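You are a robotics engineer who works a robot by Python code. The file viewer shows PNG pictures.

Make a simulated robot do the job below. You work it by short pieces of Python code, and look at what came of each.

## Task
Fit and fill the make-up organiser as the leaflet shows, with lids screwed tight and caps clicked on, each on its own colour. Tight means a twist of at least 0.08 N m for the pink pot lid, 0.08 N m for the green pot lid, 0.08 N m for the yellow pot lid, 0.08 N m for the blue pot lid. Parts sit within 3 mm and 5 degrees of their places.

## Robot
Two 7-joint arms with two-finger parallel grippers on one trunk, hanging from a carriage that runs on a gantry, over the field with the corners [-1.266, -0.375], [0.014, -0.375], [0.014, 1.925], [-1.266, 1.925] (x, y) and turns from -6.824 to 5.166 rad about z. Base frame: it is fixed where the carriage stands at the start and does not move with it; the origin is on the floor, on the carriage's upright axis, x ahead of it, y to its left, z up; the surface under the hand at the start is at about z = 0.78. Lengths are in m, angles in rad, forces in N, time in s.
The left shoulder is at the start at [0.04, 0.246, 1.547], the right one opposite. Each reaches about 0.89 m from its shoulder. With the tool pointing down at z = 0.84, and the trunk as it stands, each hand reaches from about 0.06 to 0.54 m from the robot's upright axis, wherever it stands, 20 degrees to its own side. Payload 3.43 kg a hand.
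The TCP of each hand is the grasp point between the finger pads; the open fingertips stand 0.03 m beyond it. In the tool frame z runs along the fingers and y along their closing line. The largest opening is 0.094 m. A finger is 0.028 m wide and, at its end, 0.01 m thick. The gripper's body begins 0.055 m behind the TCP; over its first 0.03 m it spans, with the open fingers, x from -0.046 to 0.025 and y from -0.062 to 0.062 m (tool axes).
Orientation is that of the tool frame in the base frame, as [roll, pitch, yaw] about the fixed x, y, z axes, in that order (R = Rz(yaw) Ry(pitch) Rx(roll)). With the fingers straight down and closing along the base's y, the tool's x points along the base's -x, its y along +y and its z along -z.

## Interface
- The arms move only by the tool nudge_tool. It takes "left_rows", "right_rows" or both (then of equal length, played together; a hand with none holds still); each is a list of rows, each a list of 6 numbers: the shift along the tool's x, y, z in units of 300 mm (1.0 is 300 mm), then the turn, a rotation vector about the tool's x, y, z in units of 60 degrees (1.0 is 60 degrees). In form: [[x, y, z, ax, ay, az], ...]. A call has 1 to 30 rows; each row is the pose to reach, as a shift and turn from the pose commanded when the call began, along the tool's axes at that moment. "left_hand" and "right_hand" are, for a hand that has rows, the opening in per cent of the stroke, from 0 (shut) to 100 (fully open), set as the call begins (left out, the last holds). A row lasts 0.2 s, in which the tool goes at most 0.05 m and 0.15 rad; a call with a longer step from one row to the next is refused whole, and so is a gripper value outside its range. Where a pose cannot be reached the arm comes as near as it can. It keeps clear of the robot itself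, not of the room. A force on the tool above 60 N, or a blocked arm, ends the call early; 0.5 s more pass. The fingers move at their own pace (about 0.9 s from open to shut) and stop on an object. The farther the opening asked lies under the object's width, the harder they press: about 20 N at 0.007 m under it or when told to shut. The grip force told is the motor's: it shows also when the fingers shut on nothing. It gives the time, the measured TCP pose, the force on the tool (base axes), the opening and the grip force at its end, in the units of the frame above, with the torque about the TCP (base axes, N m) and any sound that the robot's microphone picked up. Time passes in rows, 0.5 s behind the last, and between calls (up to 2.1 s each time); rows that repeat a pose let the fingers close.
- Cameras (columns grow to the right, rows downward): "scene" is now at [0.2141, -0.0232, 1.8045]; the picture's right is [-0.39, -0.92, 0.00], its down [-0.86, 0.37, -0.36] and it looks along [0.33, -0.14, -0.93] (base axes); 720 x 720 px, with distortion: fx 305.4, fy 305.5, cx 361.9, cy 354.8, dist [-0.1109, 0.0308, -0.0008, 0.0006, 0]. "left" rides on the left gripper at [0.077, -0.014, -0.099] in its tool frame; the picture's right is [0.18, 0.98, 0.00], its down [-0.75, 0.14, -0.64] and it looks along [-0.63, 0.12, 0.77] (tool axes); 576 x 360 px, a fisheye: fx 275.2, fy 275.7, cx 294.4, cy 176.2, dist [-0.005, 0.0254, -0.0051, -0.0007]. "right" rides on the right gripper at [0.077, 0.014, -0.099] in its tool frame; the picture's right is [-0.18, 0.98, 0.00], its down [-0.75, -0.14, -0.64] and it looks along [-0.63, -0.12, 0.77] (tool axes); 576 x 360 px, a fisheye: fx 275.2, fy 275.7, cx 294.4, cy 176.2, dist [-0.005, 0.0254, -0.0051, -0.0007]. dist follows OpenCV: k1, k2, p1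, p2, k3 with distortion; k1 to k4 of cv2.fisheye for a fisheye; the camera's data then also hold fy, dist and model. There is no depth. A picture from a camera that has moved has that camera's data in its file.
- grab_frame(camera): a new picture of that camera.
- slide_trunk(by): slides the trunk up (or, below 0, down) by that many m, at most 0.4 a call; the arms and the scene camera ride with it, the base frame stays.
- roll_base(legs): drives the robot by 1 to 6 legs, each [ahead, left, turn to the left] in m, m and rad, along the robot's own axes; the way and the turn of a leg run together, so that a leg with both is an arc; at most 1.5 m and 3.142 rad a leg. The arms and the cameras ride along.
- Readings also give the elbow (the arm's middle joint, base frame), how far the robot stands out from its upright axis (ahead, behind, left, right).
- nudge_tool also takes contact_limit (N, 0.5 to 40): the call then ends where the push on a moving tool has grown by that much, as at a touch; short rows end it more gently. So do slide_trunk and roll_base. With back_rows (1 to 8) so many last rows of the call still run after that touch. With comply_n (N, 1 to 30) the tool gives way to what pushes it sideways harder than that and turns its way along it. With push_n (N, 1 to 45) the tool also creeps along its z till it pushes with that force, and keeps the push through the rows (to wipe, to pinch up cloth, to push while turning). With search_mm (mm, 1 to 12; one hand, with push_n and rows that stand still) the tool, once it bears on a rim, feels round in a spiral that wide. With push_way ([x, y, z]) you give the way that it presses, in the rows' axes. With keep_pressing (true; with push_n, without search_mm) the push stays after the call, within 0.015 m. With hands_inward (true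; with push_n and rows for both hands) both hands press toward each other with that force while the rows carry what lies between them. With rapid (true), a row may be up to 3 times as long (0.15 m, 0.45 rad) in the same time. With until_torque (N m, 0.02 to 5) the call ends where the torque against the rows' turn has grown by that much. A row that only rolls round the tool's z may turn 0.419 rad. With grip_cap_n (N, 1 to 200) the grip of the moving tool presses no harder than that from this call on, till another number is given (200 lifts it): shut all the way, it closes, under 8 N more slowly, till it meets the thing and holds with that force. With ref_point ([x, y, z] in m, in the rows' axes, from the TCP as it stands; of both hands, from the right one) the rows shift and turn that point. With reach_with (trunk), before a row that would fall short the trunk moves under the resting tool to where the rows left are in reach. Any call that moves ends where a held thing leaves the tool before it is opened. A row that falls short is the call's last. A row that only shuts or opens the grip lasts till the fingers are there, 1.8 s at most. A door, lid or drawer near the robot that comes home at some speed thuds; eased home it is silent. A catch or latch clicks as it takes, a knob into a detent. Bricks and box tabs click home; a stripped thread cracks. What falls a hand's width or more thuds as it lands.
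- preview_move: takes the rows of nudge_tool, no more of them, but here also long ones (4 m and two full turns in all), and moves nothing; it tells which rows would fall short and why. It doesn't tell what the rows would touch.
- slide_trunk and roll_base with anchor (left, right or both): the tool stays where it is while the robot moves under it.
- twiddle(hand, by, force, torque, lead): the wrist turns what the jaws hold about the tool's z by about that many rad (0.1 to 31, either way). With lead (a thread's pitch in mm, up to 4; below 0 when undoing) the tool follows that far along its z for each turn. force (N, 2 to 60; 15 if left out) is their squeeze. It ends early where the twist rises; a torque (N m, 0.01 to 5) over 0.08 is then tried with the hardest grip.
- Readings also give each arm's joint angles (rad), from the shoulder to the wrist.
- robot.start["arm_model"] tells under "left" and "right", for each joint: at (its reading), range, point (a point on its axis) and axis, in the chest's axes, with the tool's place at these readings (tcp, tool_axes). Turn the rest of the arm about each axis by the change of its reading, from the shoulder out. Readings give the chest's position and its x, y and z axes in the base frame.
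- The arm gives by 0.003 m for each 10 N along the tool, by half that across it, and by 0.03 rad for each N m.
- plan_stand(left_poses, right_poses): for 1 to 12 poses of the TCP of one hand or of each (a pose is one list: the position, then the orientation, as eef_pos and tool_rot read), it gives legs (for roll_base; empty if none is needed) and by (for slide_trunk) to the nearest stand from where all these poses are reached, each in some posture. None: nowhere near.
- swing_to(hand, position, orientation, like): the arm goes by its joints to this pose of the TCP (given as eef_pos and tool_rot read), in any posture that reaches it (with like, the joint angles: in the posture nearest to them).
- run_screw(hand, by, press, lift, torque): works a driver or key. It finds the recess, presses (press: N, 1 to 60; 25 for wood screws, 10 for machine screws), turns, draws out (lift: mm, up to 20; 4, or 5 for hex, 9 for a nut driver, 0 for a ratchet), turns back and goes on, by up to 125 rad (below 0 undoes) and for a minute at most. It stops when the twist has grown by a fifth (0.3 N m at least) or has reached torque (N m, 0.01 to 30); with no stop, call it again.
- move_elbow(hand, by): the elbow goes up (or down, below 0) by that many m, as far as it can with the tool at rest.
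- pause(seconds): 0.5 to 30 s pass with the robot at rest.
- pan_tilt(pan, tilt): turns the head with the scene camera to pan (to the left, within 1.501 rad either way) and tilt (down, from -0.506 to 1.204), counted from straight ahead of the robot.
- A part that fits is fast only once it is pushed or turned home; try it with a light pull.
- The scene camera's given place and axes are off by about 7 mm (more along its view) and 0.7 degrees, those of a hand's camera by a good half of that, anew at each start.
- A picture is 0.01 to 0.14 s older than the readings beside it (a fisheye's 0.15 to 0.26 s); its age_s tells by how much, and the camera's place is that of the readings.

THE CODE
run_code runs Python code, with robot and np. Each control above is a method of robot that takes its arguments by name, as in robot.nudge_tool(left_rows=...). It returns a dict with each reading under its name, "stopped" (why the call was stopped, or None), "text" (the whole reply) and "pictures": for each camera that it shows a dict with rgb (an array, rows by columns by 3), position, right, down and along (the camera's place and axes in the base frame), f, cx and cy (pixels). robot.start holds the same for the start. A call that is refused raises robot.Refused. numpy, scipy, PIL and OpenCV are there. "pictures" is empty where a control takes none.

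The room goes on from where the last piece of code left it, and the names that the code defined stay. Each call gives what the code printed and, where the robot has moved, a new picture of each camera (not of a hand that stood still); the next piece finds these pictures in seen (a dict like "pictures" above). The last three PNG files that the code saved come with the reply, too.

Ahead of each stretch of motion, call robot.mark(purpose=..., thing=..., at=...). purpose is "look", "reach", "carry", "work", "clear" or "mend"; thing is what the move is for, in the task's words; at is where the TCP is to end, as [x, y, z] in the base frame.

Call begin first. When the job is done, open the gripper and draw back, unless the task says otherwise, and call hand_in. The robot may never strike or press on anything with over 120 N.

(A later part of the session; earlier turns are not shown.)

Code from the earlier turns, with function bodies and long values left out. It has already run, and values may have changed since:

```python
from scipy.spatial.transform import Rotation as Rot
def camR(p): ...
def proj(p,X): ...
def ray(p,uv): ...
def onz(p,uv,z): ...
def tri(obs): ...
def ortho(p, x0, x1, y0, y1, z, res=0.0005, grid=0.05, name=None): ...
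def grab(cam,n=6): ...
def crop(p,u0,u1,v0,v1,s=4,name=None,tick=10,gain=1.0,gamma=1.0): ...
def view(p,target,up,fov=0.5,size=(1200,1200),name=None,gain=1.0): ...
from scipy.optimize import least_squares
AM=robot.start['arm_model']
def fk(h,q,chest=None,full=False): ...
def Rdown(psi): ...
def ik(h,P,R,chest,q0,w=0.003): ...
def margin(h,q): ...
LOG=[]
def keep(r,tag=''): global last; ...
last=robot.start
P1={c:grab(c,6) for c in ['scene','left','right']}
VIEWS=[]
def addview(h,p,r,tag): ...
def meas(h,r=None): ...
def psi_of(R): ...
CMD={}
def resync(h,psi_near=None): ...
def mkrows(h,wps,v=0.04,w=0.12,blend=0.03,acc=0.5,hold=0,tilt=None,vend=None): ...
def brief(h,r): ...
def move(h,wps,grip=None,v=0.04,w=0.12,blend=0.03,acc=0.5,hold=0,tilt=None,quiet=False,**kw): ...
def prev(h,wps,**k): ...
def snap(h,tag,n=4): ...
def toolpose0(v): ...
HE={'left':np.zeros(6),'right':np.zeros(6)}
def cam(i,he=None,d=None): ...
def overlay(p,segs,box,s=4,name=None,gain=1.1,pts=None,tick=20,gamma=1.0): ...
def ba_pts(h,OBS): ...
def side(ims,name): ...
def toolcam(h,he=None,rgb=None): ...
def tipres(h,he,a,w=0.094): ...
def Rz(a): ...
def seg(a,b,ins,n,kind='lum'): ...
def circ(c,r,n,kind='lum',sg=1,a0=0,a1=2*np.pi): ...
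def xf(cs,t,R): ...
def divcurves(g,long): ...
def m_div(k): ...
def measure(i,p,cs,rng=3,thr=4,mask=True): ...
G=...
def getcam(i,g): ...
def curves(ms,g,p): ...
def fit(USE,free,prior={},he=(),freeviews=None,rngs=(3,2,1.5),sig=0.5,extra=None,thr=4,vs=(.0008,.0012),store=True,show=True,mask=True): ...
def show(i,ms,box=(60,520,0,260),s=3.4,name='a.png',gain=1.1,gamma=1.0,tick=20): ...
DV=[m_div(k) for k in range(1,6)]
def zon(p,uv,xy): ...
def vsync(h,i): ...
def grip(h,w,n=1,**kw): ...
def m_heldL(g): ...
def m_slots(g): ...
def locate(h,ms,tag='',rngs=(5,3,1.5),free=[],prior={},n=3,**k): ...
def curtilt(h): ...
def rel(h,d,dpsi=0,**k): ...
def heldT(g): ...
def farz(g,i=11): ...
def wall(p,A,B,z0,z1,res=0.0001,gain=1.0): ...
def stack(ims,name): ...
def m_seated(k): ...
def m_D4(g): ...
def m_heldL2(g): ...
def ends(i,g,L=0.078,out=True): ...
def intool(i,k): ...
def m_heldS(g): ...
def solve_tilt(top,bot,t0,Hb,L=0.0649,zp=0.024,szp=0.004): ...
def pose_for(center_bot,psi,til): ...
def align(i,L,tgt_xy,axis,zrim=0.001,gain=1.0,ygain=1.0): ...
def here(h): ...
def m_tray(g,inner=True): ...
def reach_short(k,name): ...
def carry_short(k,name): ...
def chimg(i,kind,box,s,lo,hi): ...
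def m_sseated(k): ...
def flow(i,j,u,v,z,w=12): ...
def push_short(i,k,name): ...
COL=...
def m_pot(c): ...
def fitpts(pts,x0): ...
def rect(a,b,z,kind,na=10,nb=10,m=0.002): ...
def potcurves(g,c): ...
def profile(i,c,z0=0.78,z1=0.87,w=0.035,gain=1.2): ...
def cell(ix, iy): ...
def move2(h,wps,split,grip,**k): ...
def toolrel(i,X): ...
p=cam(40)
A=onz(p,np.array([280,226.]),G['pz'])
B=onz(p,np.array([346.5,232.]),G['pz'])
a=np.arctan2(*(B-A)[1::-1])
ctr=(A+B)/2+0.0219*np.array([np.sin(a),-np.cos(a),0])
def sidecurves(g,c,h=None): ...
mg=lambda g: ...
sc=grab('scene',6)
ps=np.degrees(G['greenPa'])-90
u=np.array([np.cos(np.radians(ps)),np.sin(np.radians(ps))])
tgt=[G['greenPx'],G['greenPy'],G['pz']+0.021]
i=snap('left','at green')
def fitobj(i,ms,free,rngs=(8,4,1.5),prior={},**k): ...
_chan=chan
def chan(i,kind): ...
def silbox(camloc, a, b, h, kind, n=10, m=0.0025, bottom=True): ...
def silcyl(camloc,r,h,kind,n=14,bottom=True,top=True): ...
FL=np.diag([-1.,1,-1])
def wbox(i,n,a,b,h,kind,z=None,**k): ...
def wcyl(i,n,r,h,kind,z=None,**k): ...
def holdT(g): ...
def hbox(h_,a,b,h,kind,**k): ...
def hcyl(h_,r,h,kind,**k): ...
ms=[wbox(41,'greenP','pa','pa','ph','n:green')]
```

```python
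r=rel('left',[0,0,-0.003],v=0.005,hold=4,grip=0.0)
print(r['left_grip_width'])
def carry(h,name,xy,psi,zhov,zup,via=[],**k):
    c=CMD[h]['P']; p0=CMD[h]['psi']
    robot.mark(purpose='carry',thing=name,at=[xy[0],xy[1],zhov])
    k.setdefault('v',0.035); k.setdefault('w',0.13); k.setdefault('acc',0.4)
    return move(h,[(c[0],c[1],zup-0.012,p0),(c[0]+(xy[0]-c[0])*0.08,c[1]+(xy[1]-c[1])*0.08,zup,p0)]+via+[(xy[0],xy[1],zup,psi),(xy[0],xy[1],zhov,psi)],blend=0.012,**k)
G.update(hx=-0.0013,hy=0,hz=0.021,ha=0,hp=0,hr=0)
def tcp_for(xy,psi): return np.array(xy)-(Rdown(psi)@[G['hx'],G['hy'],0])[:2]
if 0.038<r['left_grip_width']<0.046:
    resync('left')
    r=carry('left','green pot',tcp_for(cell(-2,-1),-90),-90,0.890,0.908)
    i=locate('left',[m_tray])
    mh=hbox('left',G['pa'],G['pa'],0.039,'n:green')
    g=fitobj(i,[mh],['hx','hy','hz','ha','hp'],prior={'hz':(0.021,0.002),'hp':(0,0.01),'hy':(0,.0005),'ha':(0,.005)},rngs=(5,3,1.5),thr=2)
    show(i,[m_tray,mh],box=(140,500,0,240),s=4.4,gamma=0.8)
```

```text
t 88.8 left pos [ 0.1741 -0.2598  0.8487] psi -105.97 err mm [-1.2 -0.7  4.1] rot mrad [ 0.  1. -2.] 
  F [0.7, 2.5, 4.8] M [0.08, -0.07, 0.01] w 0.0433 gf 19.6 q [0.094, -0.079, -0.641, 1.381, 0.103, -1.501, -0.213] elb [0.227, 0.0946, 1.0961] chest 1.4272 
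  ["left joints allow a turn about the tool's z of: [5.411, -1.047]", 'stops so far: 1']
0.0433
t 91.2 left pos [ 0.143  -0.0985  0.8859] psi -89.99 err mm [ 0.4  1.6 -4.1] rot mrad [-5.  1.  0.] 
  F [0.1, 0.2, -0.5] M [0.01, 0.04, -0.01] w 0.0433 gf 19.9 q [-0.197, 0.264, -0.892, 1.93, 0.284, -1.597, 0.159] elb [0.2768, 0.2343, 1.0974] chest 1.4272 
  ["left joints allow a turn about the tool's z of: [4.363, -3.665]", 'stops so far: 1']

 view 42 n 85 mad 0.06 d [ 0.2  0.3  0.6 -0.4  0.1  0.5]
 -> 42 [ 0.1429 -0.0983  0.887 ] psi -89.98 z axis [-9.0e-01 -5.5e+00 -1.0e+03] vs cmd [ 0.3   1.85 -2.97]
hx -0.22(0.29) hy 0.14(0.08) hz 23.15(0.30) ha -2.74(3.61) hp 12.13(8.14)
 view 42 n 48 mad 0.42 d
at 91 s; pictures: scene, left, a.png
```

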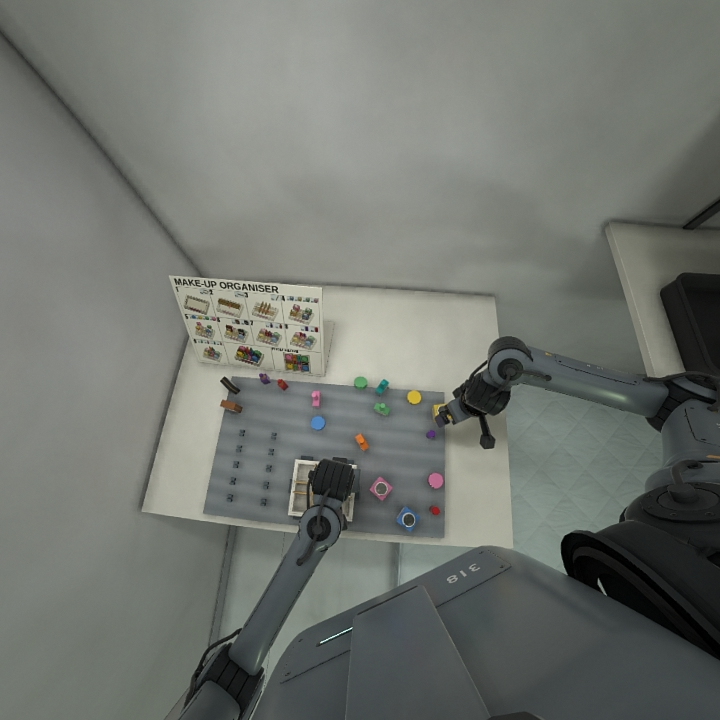

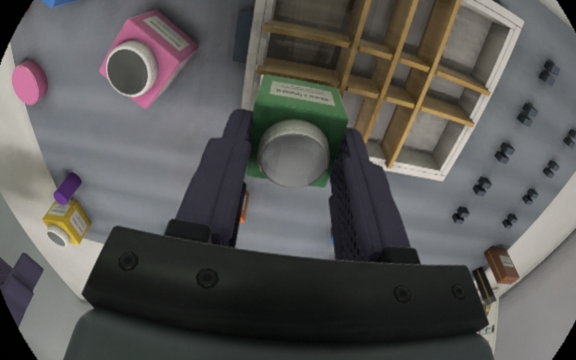

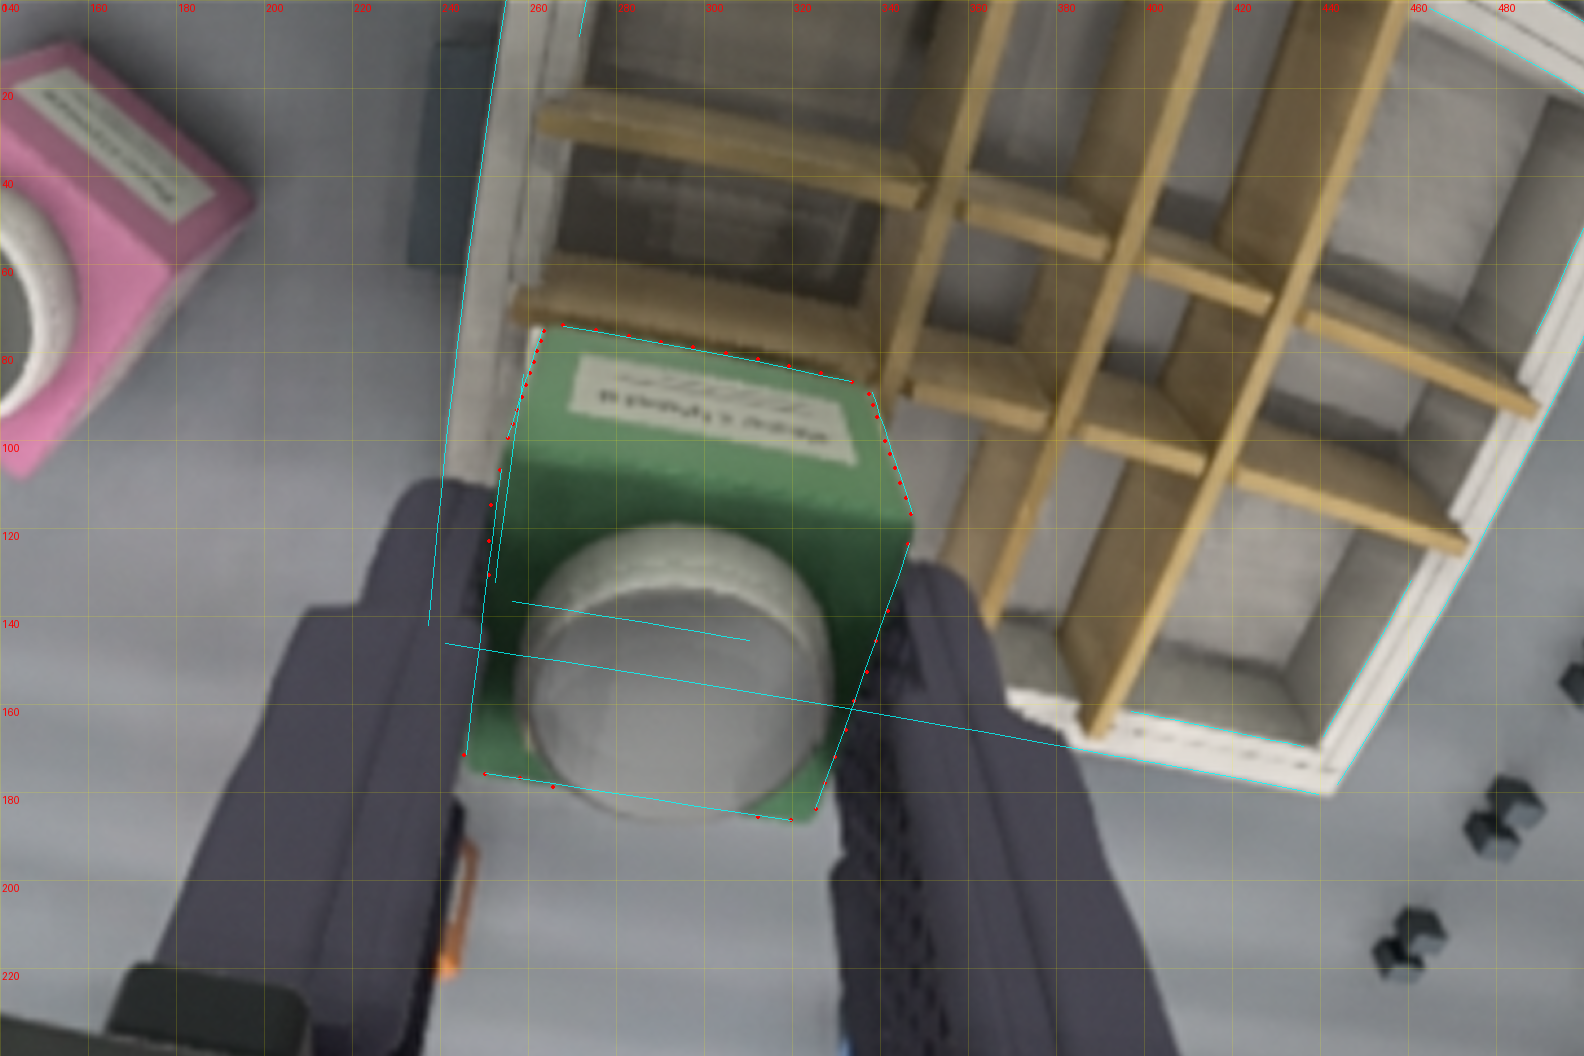

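```python
def held_bottom(i,h):
    p=cam(i); t,R=holdT(G); Rw=p['R']@R
    return p['P']+p['R']@t+Rw@[0,0,-h], Rw
def place(hand,i,xy,h,zfloor,name,yaw=None,limit=4,v=0.008,pre=0.002,over=0.004,**k):
    B,Rw=held_bottom(i,h); e=np.r_[np.array(xy)-B[:2],zfloor-B[2]]; da=0
    if yaw is not None: da=(np.degrees(G['ta'])+yaw-np.degrees(np.arctan2(Rw[1,0],Rw[0,0]))+180)%360-180
    print('bottom',np.round(B,4),'correct',np.round(e*1e3,1),'yaw %.2f'%da,'up axis',np.round(Rw[:,2]*1e3))
    robot.mark(purpose='carry',thing=name,at=list(CMD[hand]['P']+e))
    c=CMD[hand]
    r=move(hand,[(*(c['P']+[e[0],e[1],-pre]),c['psi']+da),(*(c['P']+[e[0],e[1],e[2]-over]),c['psi']+da)],v=v,acc=0.3,blend=0.001,tilt=curtilt(hand),contact_limit=limit,**k)
    return r
r=place('left',42,cell(-2,-1),0.039,G['fz'],'green pot',yaw=-90,pre=0.0,v=0.005)
i=locate('left',[m_tray]); B,Rw=held_bottom(i,0.039); print((B-np.r_[cell(-2,-1),G['fz']])*1e3)
show(i,[m_tray,mh],box=(140,500,0,240),s=4.4,gamma=0.8)
```

```text
bottom [ 0.143  -0.0984  0.8249] correct [ -0.4  -3.1 -28.9] yaw 0.20 up axis [   1.   -7. 1000.]
t 94.0 left pos [ 0.1424 -0.1023  0.8569] psi -89.59 err mm [ 0.2  0.9 -0.2] rot mrad [-7.  3.  4.] 
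  F [-0.1, 0.6, 1.0] M [0.03, -0.01, -0.01] w 0.0433 gf 20.7 q [-0.209, 0.229, -0.864, 1.833, 0.274, -1.517, 0.143] elb [0.2655, 0.2317, 1.0955] chest 1.4272 
  ["left joints allow a turn about the tool's z of: [4.712, -4.014]", 'stops so far: 1', "stopped in row 11 (left hand): the force on the tool changed by as much as was asked; the commanded pose now lies on the row's line, as far along as the tool got"]

 view 43 n 87 mad 0.07 d [ 0.5 -0.1 -0.9 -0.4 -0.2  0.3]
 -> 43 [ 0.1426 -0.1024  0.8557] psi -89.52 z axis [   -1.     -5.7 -1000. ] vs cmd [ 0.22 -0.06 -1.16]
[ 0.08819444 -1.02559819 -2.43320916]
at 94 s; pictures: scene, left, a.png
```

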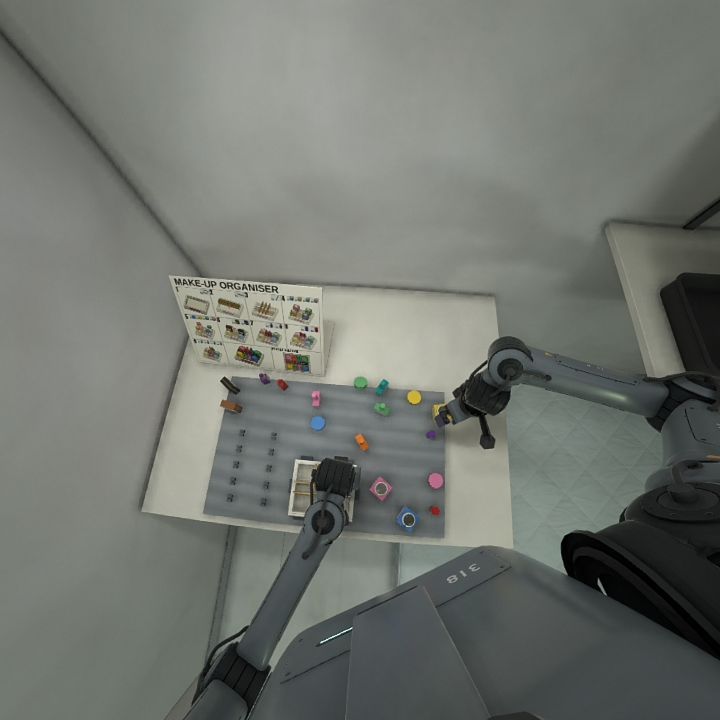

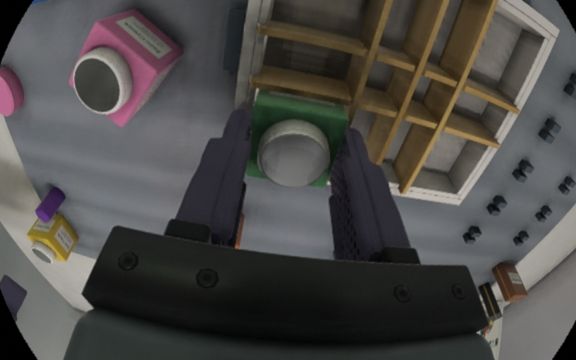

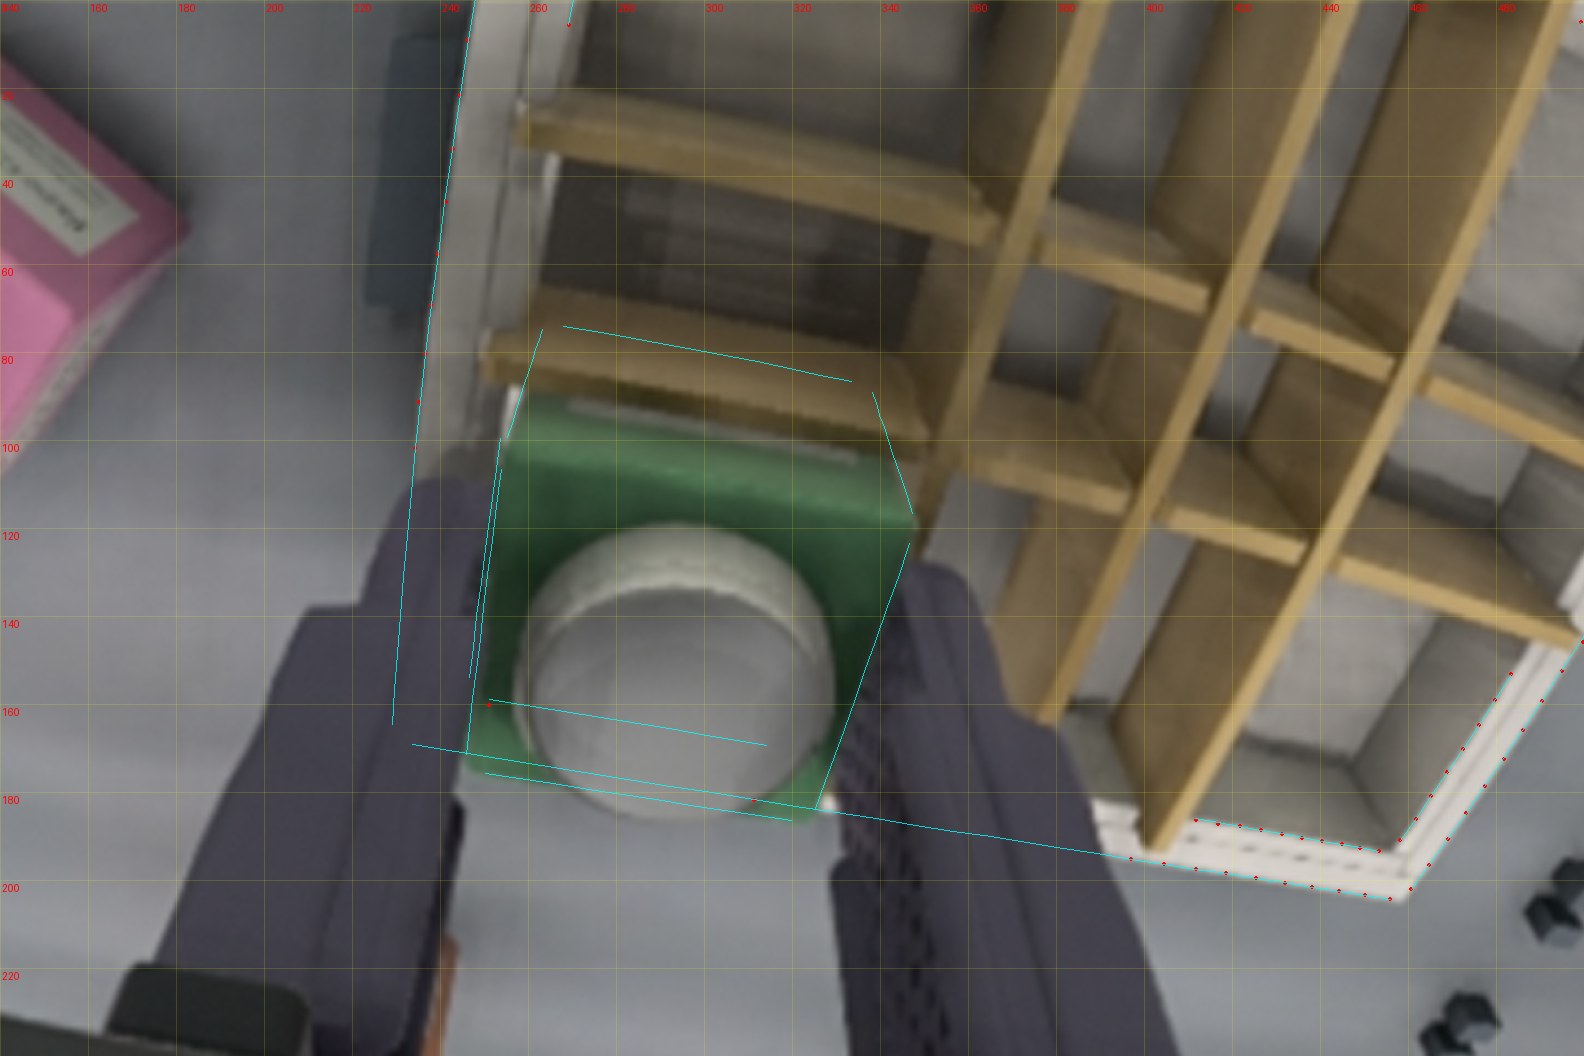

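```python
G['ptop']=cam(43)['P'][2]-0.0231; print(G['ptop'])
s=least_squares(lambda x:np.r_[tipres('right',x[:6],G['fa'],0.094+G['gap'])/0.3,x[3:6]/0.005],np.zeros(6),x_scale=1e-3); HE['right']=s.x; print(np.round(s.x*1e3,2))
side([show(1,[m_tray]+DV,box=(360,540,0,190),s=4.4,name=None,gain=1.3),show(3,[m_tray]+DV,box=(396,576,0,190),s=4.4,name=None,gain=1.3)],'a.png')
```

```text
0.8326404489287307
[-6.01 -0.55 -2.24  2.73  3.35  0.94]
at 94 s; pictures: a.png
```

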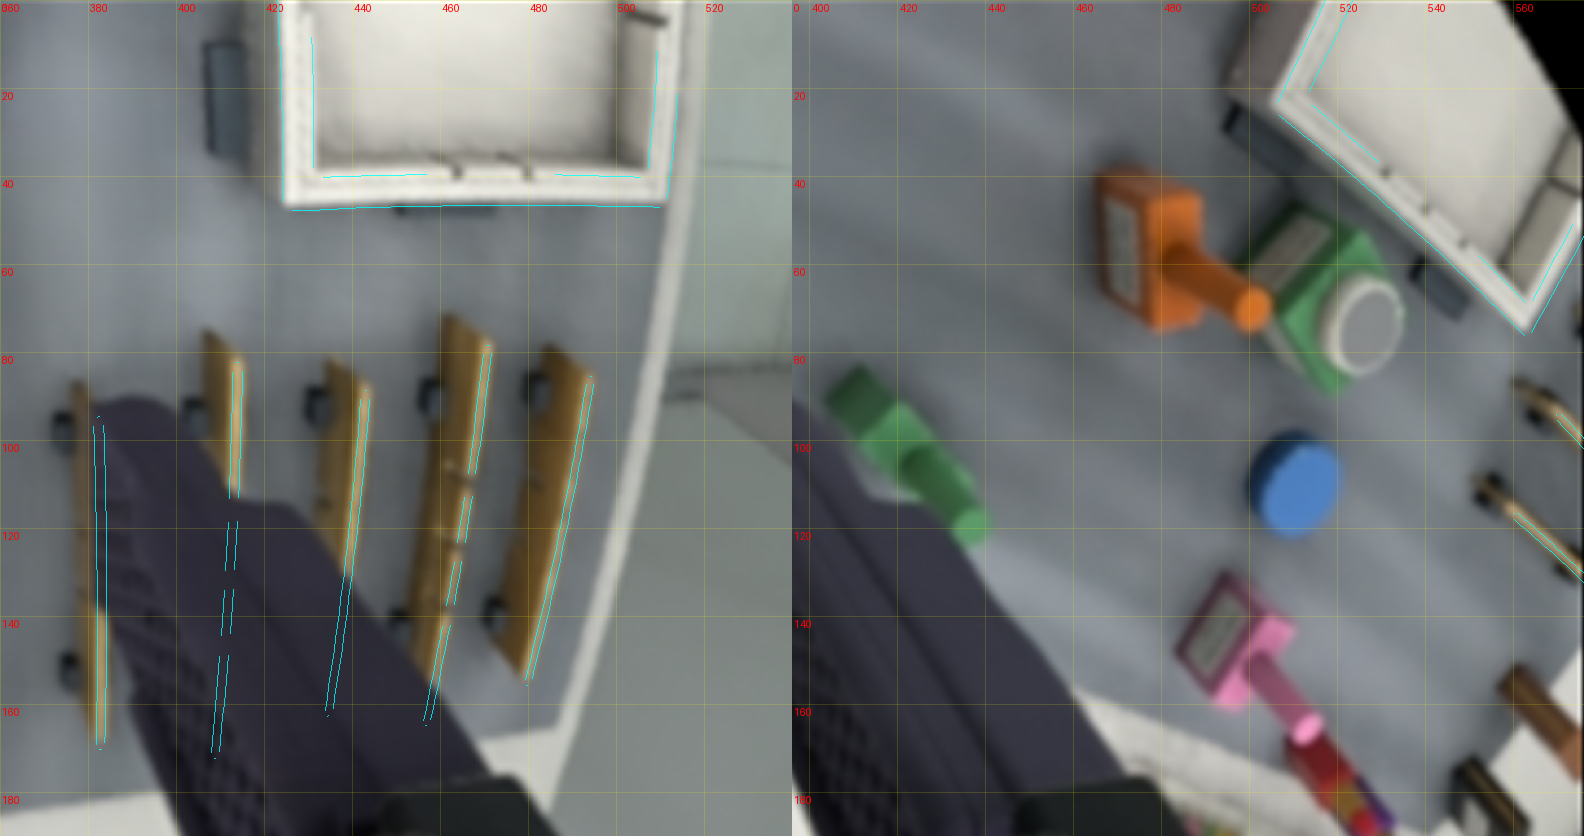

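```python
g=fit({1:[m_tray]+DV,3:[m_tray]+DV[2:],5:[m_tray]},[],{},he=('right',),rngs=(3,2,1.5),vs=(.001,.002))
p=cam(5); C=[onz(p,np.array(u),0.8262) for u in ((286.5,81.5),(343.5,88.5),(333,135.5),(282,130.5))]; print(np.round(C,4))
ctr=np.mean(C,0); a=np.arctan2(*(C[1]-C[0])[1::-1]); print(ctr,np.degrees(a))
G.update(yellowPx=ctr[0],yellowPy=ctr[1],yellowPa=a,yellowPz=0.8262,ph=0.0385)
U={k:[wbox(k,'yellowP','pa','pa','ph','n:yellow')] for k in (3,5,42,43)}
g=fit(U,['yellowPx','yellowPy','yellowPa','yellowPz'],{'yellowPz':(0.8262,0.002)},freeviews=[3,5],rngs=(4,2,1.5),thr=2)
side([show(5,U[5],box=(260,370,50,160),s=6,name=None,gain=1.2),show(43,U[43],box=(10,120,170,280),s=6,name=None,gain=1.2)],'a.png'); print(np.degrees(G['yellowPa']))
```

```text
heright0 -5.56(0.34) heright1 -0.97(0.33) heright2 -2.02(0.29) heright3 -0.11(1.85) heright4 -0.17(2.34) heright5 0.81(1.31)
 view 1 n 245 mad 0.34 d [ 0.9 -0.8  0.1  0.3  0.3 -0.7]
 view 3 n 96 mad 0.23 d [ 0.4 -0.6  0.3 -0.5 -1.3 -0.7]
 view 5 n 0 mad -1.00 d [0. 0. 0. 0. 0. 0.]
[[-0.1472 -0.2784  0.8262]
 [-0.1037 -0.2707  0.8262]
 [-0.0962 -0.3135  0.8262]
 [-0.1389 -0.3213  0.8262]]
[-0.12150292 -0.29597473  0.8262    ] 10.062239102792827
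yellowPx -120.97(0.43) yellowPy -297.02(0.44) yellowPa 169.59(4.96) yellowPz 826.72(0.37)
 view 3 n 52 mad 0.16 d [ 0.  -0.9  0.6 -0.5  0.  -0. ]
 view 5 n 58 mad 0.45 d [ 0.1 -0.8  1.2 -0.4  0.3 -0. ]
 view 42 n 19 mad 0.11 d 
 view 43 n 5 mad 0.32 d 
9.716892021860303
at 94 s; pictures: a.png
```

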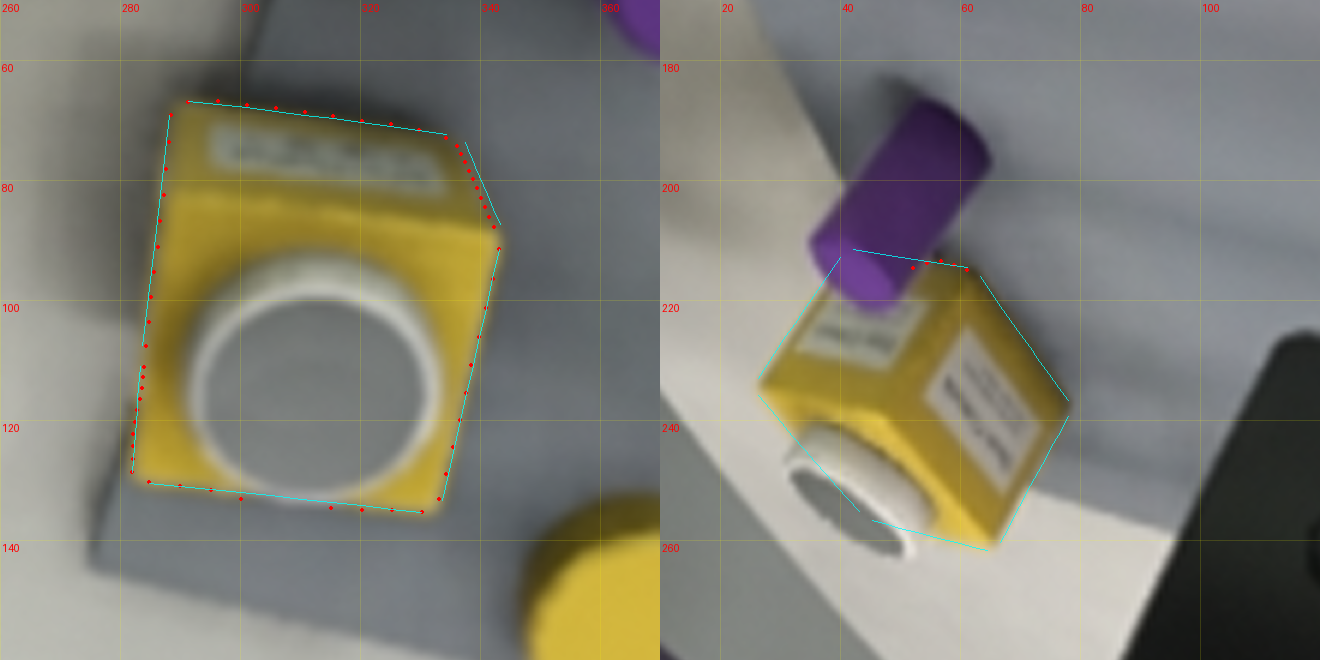

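```python
print('shelf corner',tri([(P1['scene'],(578,254)),(sc,(607,223))]))
def move_both(spec,quiet=False,**kw):
    R_={};ends_={};a={}
    for h,(wps,k) in spec.items():
        k=dict(k); gp=k.pop('grip',None); delay=k.pop('delay',0)
        rows,ends_[h]=mkrows(h,wps,**k); R_[h]=[[0.]*6]*delay+rows
        if gp is not None: a[h+'_hand']=float(np.clip(gp/0.094*100,0,100))
    n=max(len(x) for x in R_.values())
    for h in R_: a[h+'_rows']=R_[h]+[R_[h][-1]]*(n-len(R_[h]))
    if kw.pop('preview',False): print(n,robot.preview_move(**{k:v for k,v in a.items() if k.endswith('rows')})['text']); return
    r=keep(robot.nudge_tool(**a,**kw),'both')
    for h in R_:
        CMD[h]=ends_[h]
        if not quiet: brief(h,r)
        if r['stopped']: resync(h)
    return r
vsync('left',43); resync('right')
robot.mark(purpose='clear',thing='green pot',at=[0.143,-0.102,0.92])
r=grip('left',0.060)
c=CMD['left']['P']; ps=np.degrees(G['yellowPa'])-90
tgt=[G['yellowPx'],G['yellowPy'],0.8262+0.0215]
spec={'left':([(c[0],c[1],0.905,-90),(0.25,-0.13,0.93,-93),(0.475,-0.205,0.93,-100)],dict(v=0.04,blend=0.02,grip=0.066)),
      'right':([(tgt[0],tgt[1],0.885,ps),(*tgt,ps)],dict(v=0.015,w=0.08,blend=0.015,grip=0.066))}
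move_both(spec,preview=True)
robot.mark(purpose='reach',thing='yellow pot',at=tgt)
r=move_both(spec)
iL=snap('left','park'); i=snap('right','at yellow')
def at_pot(h,i,c):
    n=c+'P'; ms=[wbox(i,n,'pa','pa','ph','n:'+c)]
    g=fitobj(i,ms,[n+'x',n+'y',n+'a',n+'z'],prior={n+'z':(0.8262,0.003)},rngs=(7,3,1.5),thr=2)
    t=toolrel(i,[G[n+'x'],G[n+'y'],G[n+'z']]); da=(np.degrees(G[n+'a'])-psi_of(cam(i)['R'])+45)%90-45
    print('in tool',np.round(t*1e3,1),'yaw %.1f'%da); show(i,ms,box=(180,420,30,220),s=5,gamma=0.7); return t,da
t,da=at_pot('right',i,'yellow')
```

```text
shelf corner (array([-0.49931989, -0.72853915,  1.13718309]), [array([-0.1, -0.1]), array([0.2, 0.1])])
vsync [ 0.2 -0.1 -1.2] [ 1.3 -1.5  1.2]
t 94.7 left pos [ 0.1425 -0.1023  0.8568] psi -89.59 err mm [-0.1  0.1  1.1] rot mrad [-1.  2. -1.] 
  F [0.9, 0.2, -0.1] M [-0.01, 0.02, 0.01] w 0.0601 gf 0.1 q [-0.209, 0.229, -0.864, 1.833, 0.274, -1.517, 0.143] elb [0.2655, 0.2317, 1.0955] chest 1.4272 
  ["left joints allow a turn about the tool's z of: [4.712, -4.014]", 'stops so far: 1']
12 every row is in reach
t 97.6 left pos [ 0.4751 -0.2045  0.9301] psi -100.36 err mm [0.1 0.5 0.1] rot mrad [ 5.  3. -6.] 
  F [0.3, 0.1, 0.3] M [-0.02, 0.01, 0.0] w 0.0664 gf 0.1 q [0.138, 0.017, 0.07, 1.585, 0.058, -1.73, -0.785] elb [0.2834, 0.0983, 1.0976] chest 1.4275 
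  ["left joints allow a turn about the tool's z of: [3.316, -4.712]", "right joints allow a turn about the tool's z of: [4.014, -5.585]", 'stops so far: 1']
t 97.6 right pos [-0.1203 -0.2953  0.8485] psi -80.08 err mm [0.7 1.7 0.8] rot mrad [4. 2. 4.] 
  F [0.3, -0.8, 0.7] M [0.01, 0.0, -0.02] w 0.066 gf 0.1 q [0.176, 0.902, -0.86, 1.806, -1.115, -0.778, 2.283] elb [-0.3969, -0.2287, 1.2049] chest 1.4275 
  ["left joints allow a turn about the tool's z of: [3.316, -4.712]", "right joints allow a turn about the tool's z of: [4.014, -5.585]", 'stops so far: 1']
yellowPx -121.30(0.07) yellowPy -295.74(0.17) yellowPa 158.89(4.60) yellowPz 824.69(0.31)
 view 45 n 55 mad 0.36 d 
in tool [-0.2 -0.4 24.4] yaw -0.8
at 98 s; pictures: scene, right, left, a.png
```

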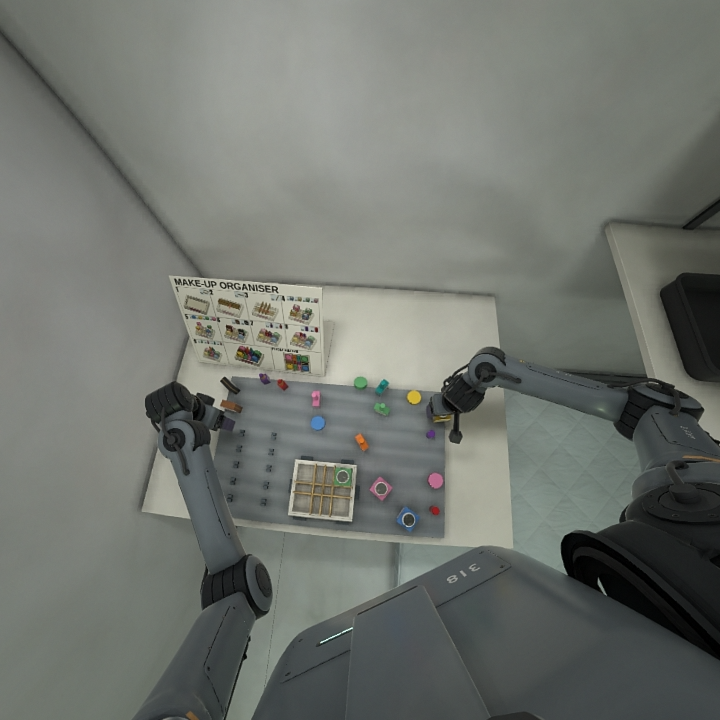

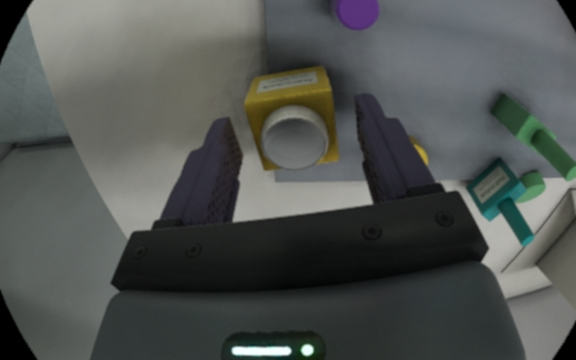

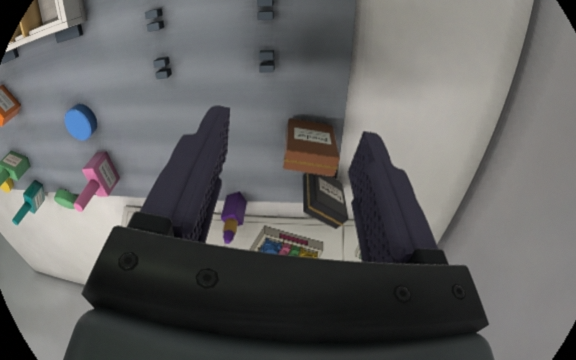

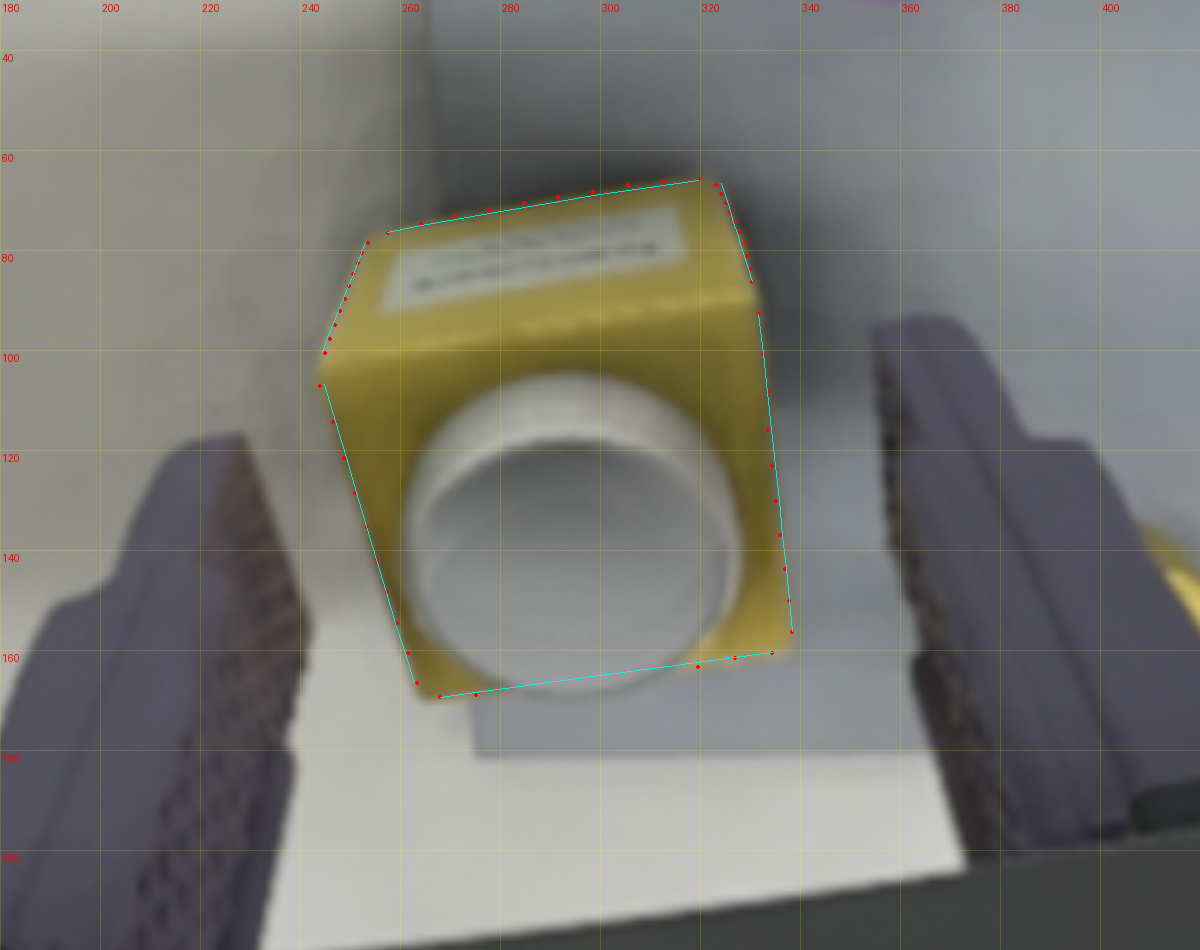

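```python
print(tri([(cam(41),(68.5,86)),(cam(6),(94.3,186.3)),(cam(3),(500.5,70))]))
r=rel('right',[0,0,-0.0018],dpsi=-0.8,v=0.004,quiet=True)
r=grip('right',0.0)
G.update(hx=-0.0002,hy=0,hz=0.023,ha=0,hp=0,hr=0)
def carry(h,name,xy,psi,zhov,zup,via=[],preview=False,**k):
    c=CMD[h]['P']; p0=CMD[h]['psi']; d=np.array(xy)-c[:2]; u=d/np.linalg.norm(d)
    k.setdefault('v',0.04); k.setdefault('w',0.13); k.setdefault('acc',0.4)
    wps=[(c[0],c[1],zup,p0)]+via+[(xy[0],xy[1],zup,psi),(xy[0],xy[1],zhov,psi)]
    k.setdefault('blend',[min(0.04,(zup-c[2])*0.4)]+[0.04]*len(via)+[min(0.04,(zup-zhov)*0.45)])
    if preview: return prev(h,wps,**k)
    robot.mark(purpose='carry',thing=name,at=[xy[0],xy[1],zhov])
    return move(h,wps,**k)
carry('right','yellow pot',tcp_for(cell(2,1),-90),-90,0.896,0.955,preview=True)
```

```text
(array([ 0.09938765, -0.19664832,  0.86312452]), [array([ 2.1, -3.7]), array([-1.3,  0.5]), array([-0.1,  0.2])])
t 99.5 right pos [-0.1199 -0.2971  0.8455] psi -80.94 err mm [ 1.1 -0.1 -0.4] rot mrad [3. 3. 3.] 
  F [0.2, -0.3, 0.2] M [-0.02, 0.01, -0.02] w 0.0433 gf 20.0 q [0.173, 0.899, -0.859, 1.799, -1.107, -0.78, 2.286] elb [-0.3918, -0.2307, 1.2052] chest 1.4275 
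  ["right joints allow a turn about the tool's z of: [4.014, -5.585]", 'stops so far: 1']
18 right hand would fall short: row 6, 7, 8, 9, 10, 11, 12, 13, 14, 15, 16, 17, 18 (row 6: joint 5, 7 at its end (1 is at the shoulder); short by 0.03 m and 0.017 rad; another posture of the arm reaches the last pose; with reach_with the robot looks for a place from which the rows are in reach)
at 100 s; pictures: scene, right
```

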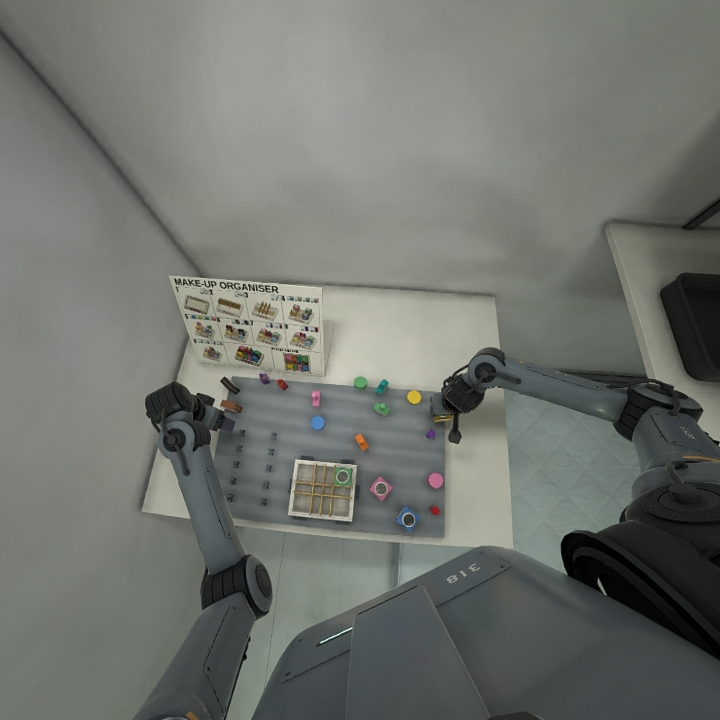

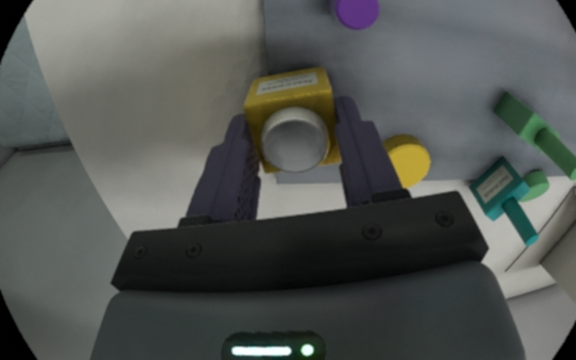

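```python
def chest(): return (np.array(last['chest position']),last['robot x, y, heading'][2])
def swivel(h,P,R,q0,zs):
    q=np.array(q0,float); rg=np.array(AM[h]['range'])
    for z in zs:
        def f(x):
            p,r,pts=fk(h,x,chest(),True); return np.r_[p-P,0.2*Rot.from_matrix(r@R.T).as_rotvec(),0.1*(pts[3][2]-z),1e-3*(x-q)]
        q=least_squares(f,q).x; print('%.3f'%z,np.round(q,2),np.round(fk(h,q,chest(),True)[2][3],3),'%.4f'%np.linalg.norm(f(q)[:6]))
    return q
P=CMD['right']['P']+[0,0,0.09]
q=swivel('right',P,CMD['right']['R'],last['right_joint angles'],np.arange(1.25,1.08,-0.02))
```

```text
1.250 [ 0.36  1.03 -0.93  2.06 -1.37 -0.68  2.66] [-0.403 -0.265  1.25 ] 0.0000
1.230 [ 0.24  0.97 -0.77  2.05 -1.45 -0.72  2.63] [-0.402 -0.247  1.23 ] 0.0000
1.210 [ 0.14  0.91 -0.62  2.04 -1.54 -0.77  2.61] [-0.398 -0.228  1.21 ] 0.0000
1.190 [ 0.07  0.83 -0.48  2.03 -1.63 -0.82  2.59] [-0.39  -0.209  1.19 ] 0.0000
1.170 [ 0.01  0.74 -0.36  2.01 -1.74 -0.87  2.57] [-0.378 -0.189  1.17 ] 0.0000
1.150 [-0.03  0.64 -0.25  1.99 -1.86 -0.93  2.57] [-0.361 -0.169  1.15 ] 0.0000
1.130 [-0.05  0.52 -0.14  1.97 -2.01 -1.01  2.58] [-0.337 -0.149  1.13 ] 0.0000
1.110 [-0.05  0.37 -0.02  1.94 -2.23 -1.1   2.64] [-0.3   -0.13   1.111] 0.0000
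1.090 [-0.01  0.17  0.11  1.88 -2.65 -1.21  2.89] [-0.238 -0.114  1.094] 0.0000
at 100 s; pictures: none, as the robot has not moved
```

```python
Pl=CMD['right']['P']*[1,1,0]+[0,0,0.945]
def ikq(h,P,R,q0,w=1e-3):
    q0=np.array(q0,float); rg=np.array(AM[h]['range'])
    def f(x):
        p,r=fk(h,x,chest()); return np.r_[p-P,0.2*Rot.from_matrix(r@R.T).as_rotvec(),w*(x-q0)]
    s=least_squares(f,np.clip(q0,rg[:,0]+.02,rg[:,1]-.02),bounds=(rg[:,0]+.01,rg[:,1]-.01)); return s.x,np.linalg.norm(s.fun[:6])
qa,_=ikq('right',Pl,CMD['right']['R'],last['right_joint angles']); print(np.round(qa,2))
Ph=np.r_[cell(2,1),0.93]
for q0 in ([0.27,-0.2,-0.69,1.19,-0.36,-1.52,1.6],[0.2,-0.2,-0.6,1.3,0.3,-1.7,1.0]):
    qb,e=ikq('right',Ph,Rdown(-90),q0); print(np.round(qb,2),e)
    for t_ in np.linspace(0,1,7):
        p,R,pts=fk('right',qa+(qb-qa)*t_,chest(),True); print('  ',np.round(p,3),'tilt %.0f psi %.0f'%(np.degrees(np.arccos(-R[2,2])),psi_of(R)),np.round(pts[3],2))
carry('right','yellow pot',tcp_for(cell(2,1),0),0,0.896,0.94,preview=True)
```

```text
[ 0.3   1.   -0.82  2.08 -1.45 -0.7   2.68]
[ 0.03 -0.16 -1.09  1.56 -0.29 -1.72  1.86] 4.348499376565553e-06
code74:13: RuntimeWarning: invalid value encountered in arccos
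  p,R,pts=fk('right',qa+(qb-qa)*t_,chest(),True); print('  ',np.round(p,3),'tilt %.0f psi %.0f'%(np.degrees(np.arccos(-R[2,2])),psi_of(R)),np.round(pts[3],2))
   [-0.121 -0.297  0.945] tilt nan psi -81 [-0.4  -0.26  1.24]
   [-0.035 -0.273  0.909] tilt 8 psi -81 [-0.36 -0.24  1.19]
   [ 0.042 -0.239  0.888] tilt 13 psi -83 [-0.32 -0.21  1.15]
   [ 0.108 -0.197  0.878] tilt 14 psi -86 [-0.27 -0.18  1.12]
   [ 0.164 -0.147  0.881] tilt 12 psi -88 [-0.22 -0.13  1.1 ]
   [ 0.209 -0.089  0.897] tilt 7 psi -89 [-0.16 -0.09  1.09]
   [ 0.245 -0.025  0.93 ] tilt nan psi -90 [-0.11 -0.05  1.1 ]
[ 0.1  -0.14 -1.29  1.55  0.41 -1.73  1.36] 6.8871434050444865e-06
   [-0.121 -0.297  0.945] tilt nan psi -81 [-0.4  -0.26  1.24]
   [-0.017 -0.277  0.909] tilt 11 psi -80 [-0.36 -0.24  1.19]
   [ 0.068 -0.25   0.89 ] tilt 18 psi -83 [-0.32 -0.22  1.15]
   [ 0.135 -0.213  0.883] tilt 19 psi -86 [-0.26 -0.18  1.12]
   [ 0.184 -0.164  0.885] tilt 16 psi -89 [-0.21 -0.15  1.1 ]
   [ 0.219 -0.1    0.9  ] tilt 10 psi -90 [-0.16 -0.11  1.09]
   [ 0.245 -0.025  0.93 ] tilt nan psi -90 [-0.11 -0.06  1.1 ]
17 every row is in reach
at 100 s; pictures: scene
```

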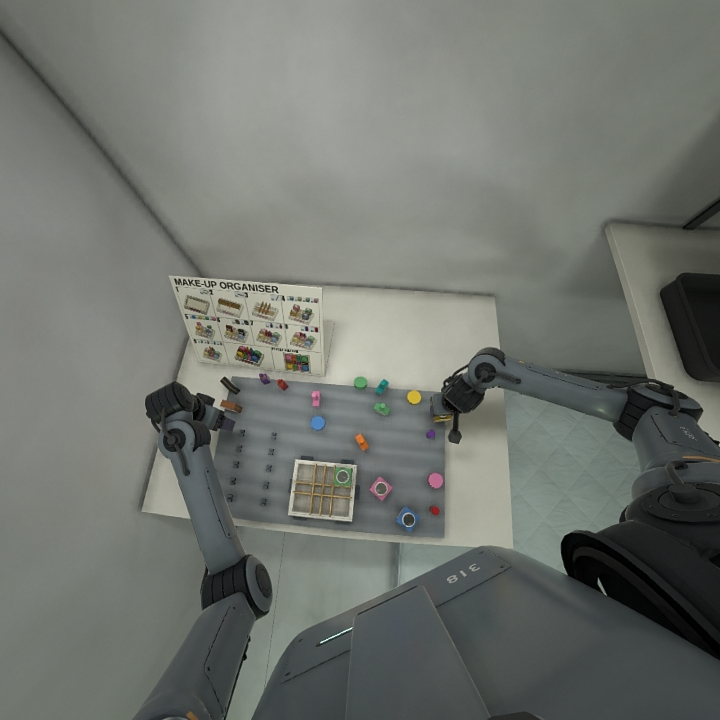

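```python
resync('right')
r=carry('right','yellow pot',tcp_for(cell(2,1),0),0,0.897,0.942)
i=locate('right',[m_tray],rngs=(6,3,1.5))
def fit_heldpot(h,i,c):
    mh=hbox(h,G['pa'],G['pa'],0.038,'n:'+c)
    g=fitobj(i,[mh],['hx','hy','hz','ha','hp'],prior={'hz':(G['hz'],0.001),'hp':(0,0.01),'hy':(0,.0005),'ha':(0,.005)},rngs=(5,3,1.5),thr=2)
    show(i,[m_tray,mh],box=(110,470,0,240),s=4.4,gamma=0.8); return mh
mh=fit_heldpot('right',i,'yellow')
B,Rw=held_bottom(i,0.038); print((B-np.r_[cell(2,1),G['fz']])*1e3)
```

```text
t 103.4 right pos [ 0.2454 -0.0268  0.8991] psi -0.38 err mm [ 0.5 -1.9  2.1] rot mrad [ 3. -4. -7.] 
  F [-0.3, 0.6, -1.0] M [0.03, -0.01, -0.01] w 0.0433 gf 19.9 q [1.058, -0.386, -2.035, 1.325, -1.201, -0.398, 2.231] elb [0.0589, -0.2214, 1.266] chest 1.4275 
  ["right joints allow a turn about the tool's z of: [1.047, -5.236]", 'stops so far: 1']

 view 46 n 51 mad 0.07 d [ 1.2  0.5  0.8  0.1 -0.   0.1]
 -> 46 [ 0.2461 -0.025   0.9003] psi -0.33 z axis [    4.4     1.9 -1000. ] vs cmd [ 1.14 -0.1   3.28]
hx -0.84(0.26) hy -0.27(0.09) hz 22.77(0.33) ha 3.70(3.89) hp 15.81(7.91)
 view 46 n 46 mad 0.26 d 
[ 1.45560721 -0.24643672 43.49395475]
at 103 s; pictures: scene, right, a.png
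```

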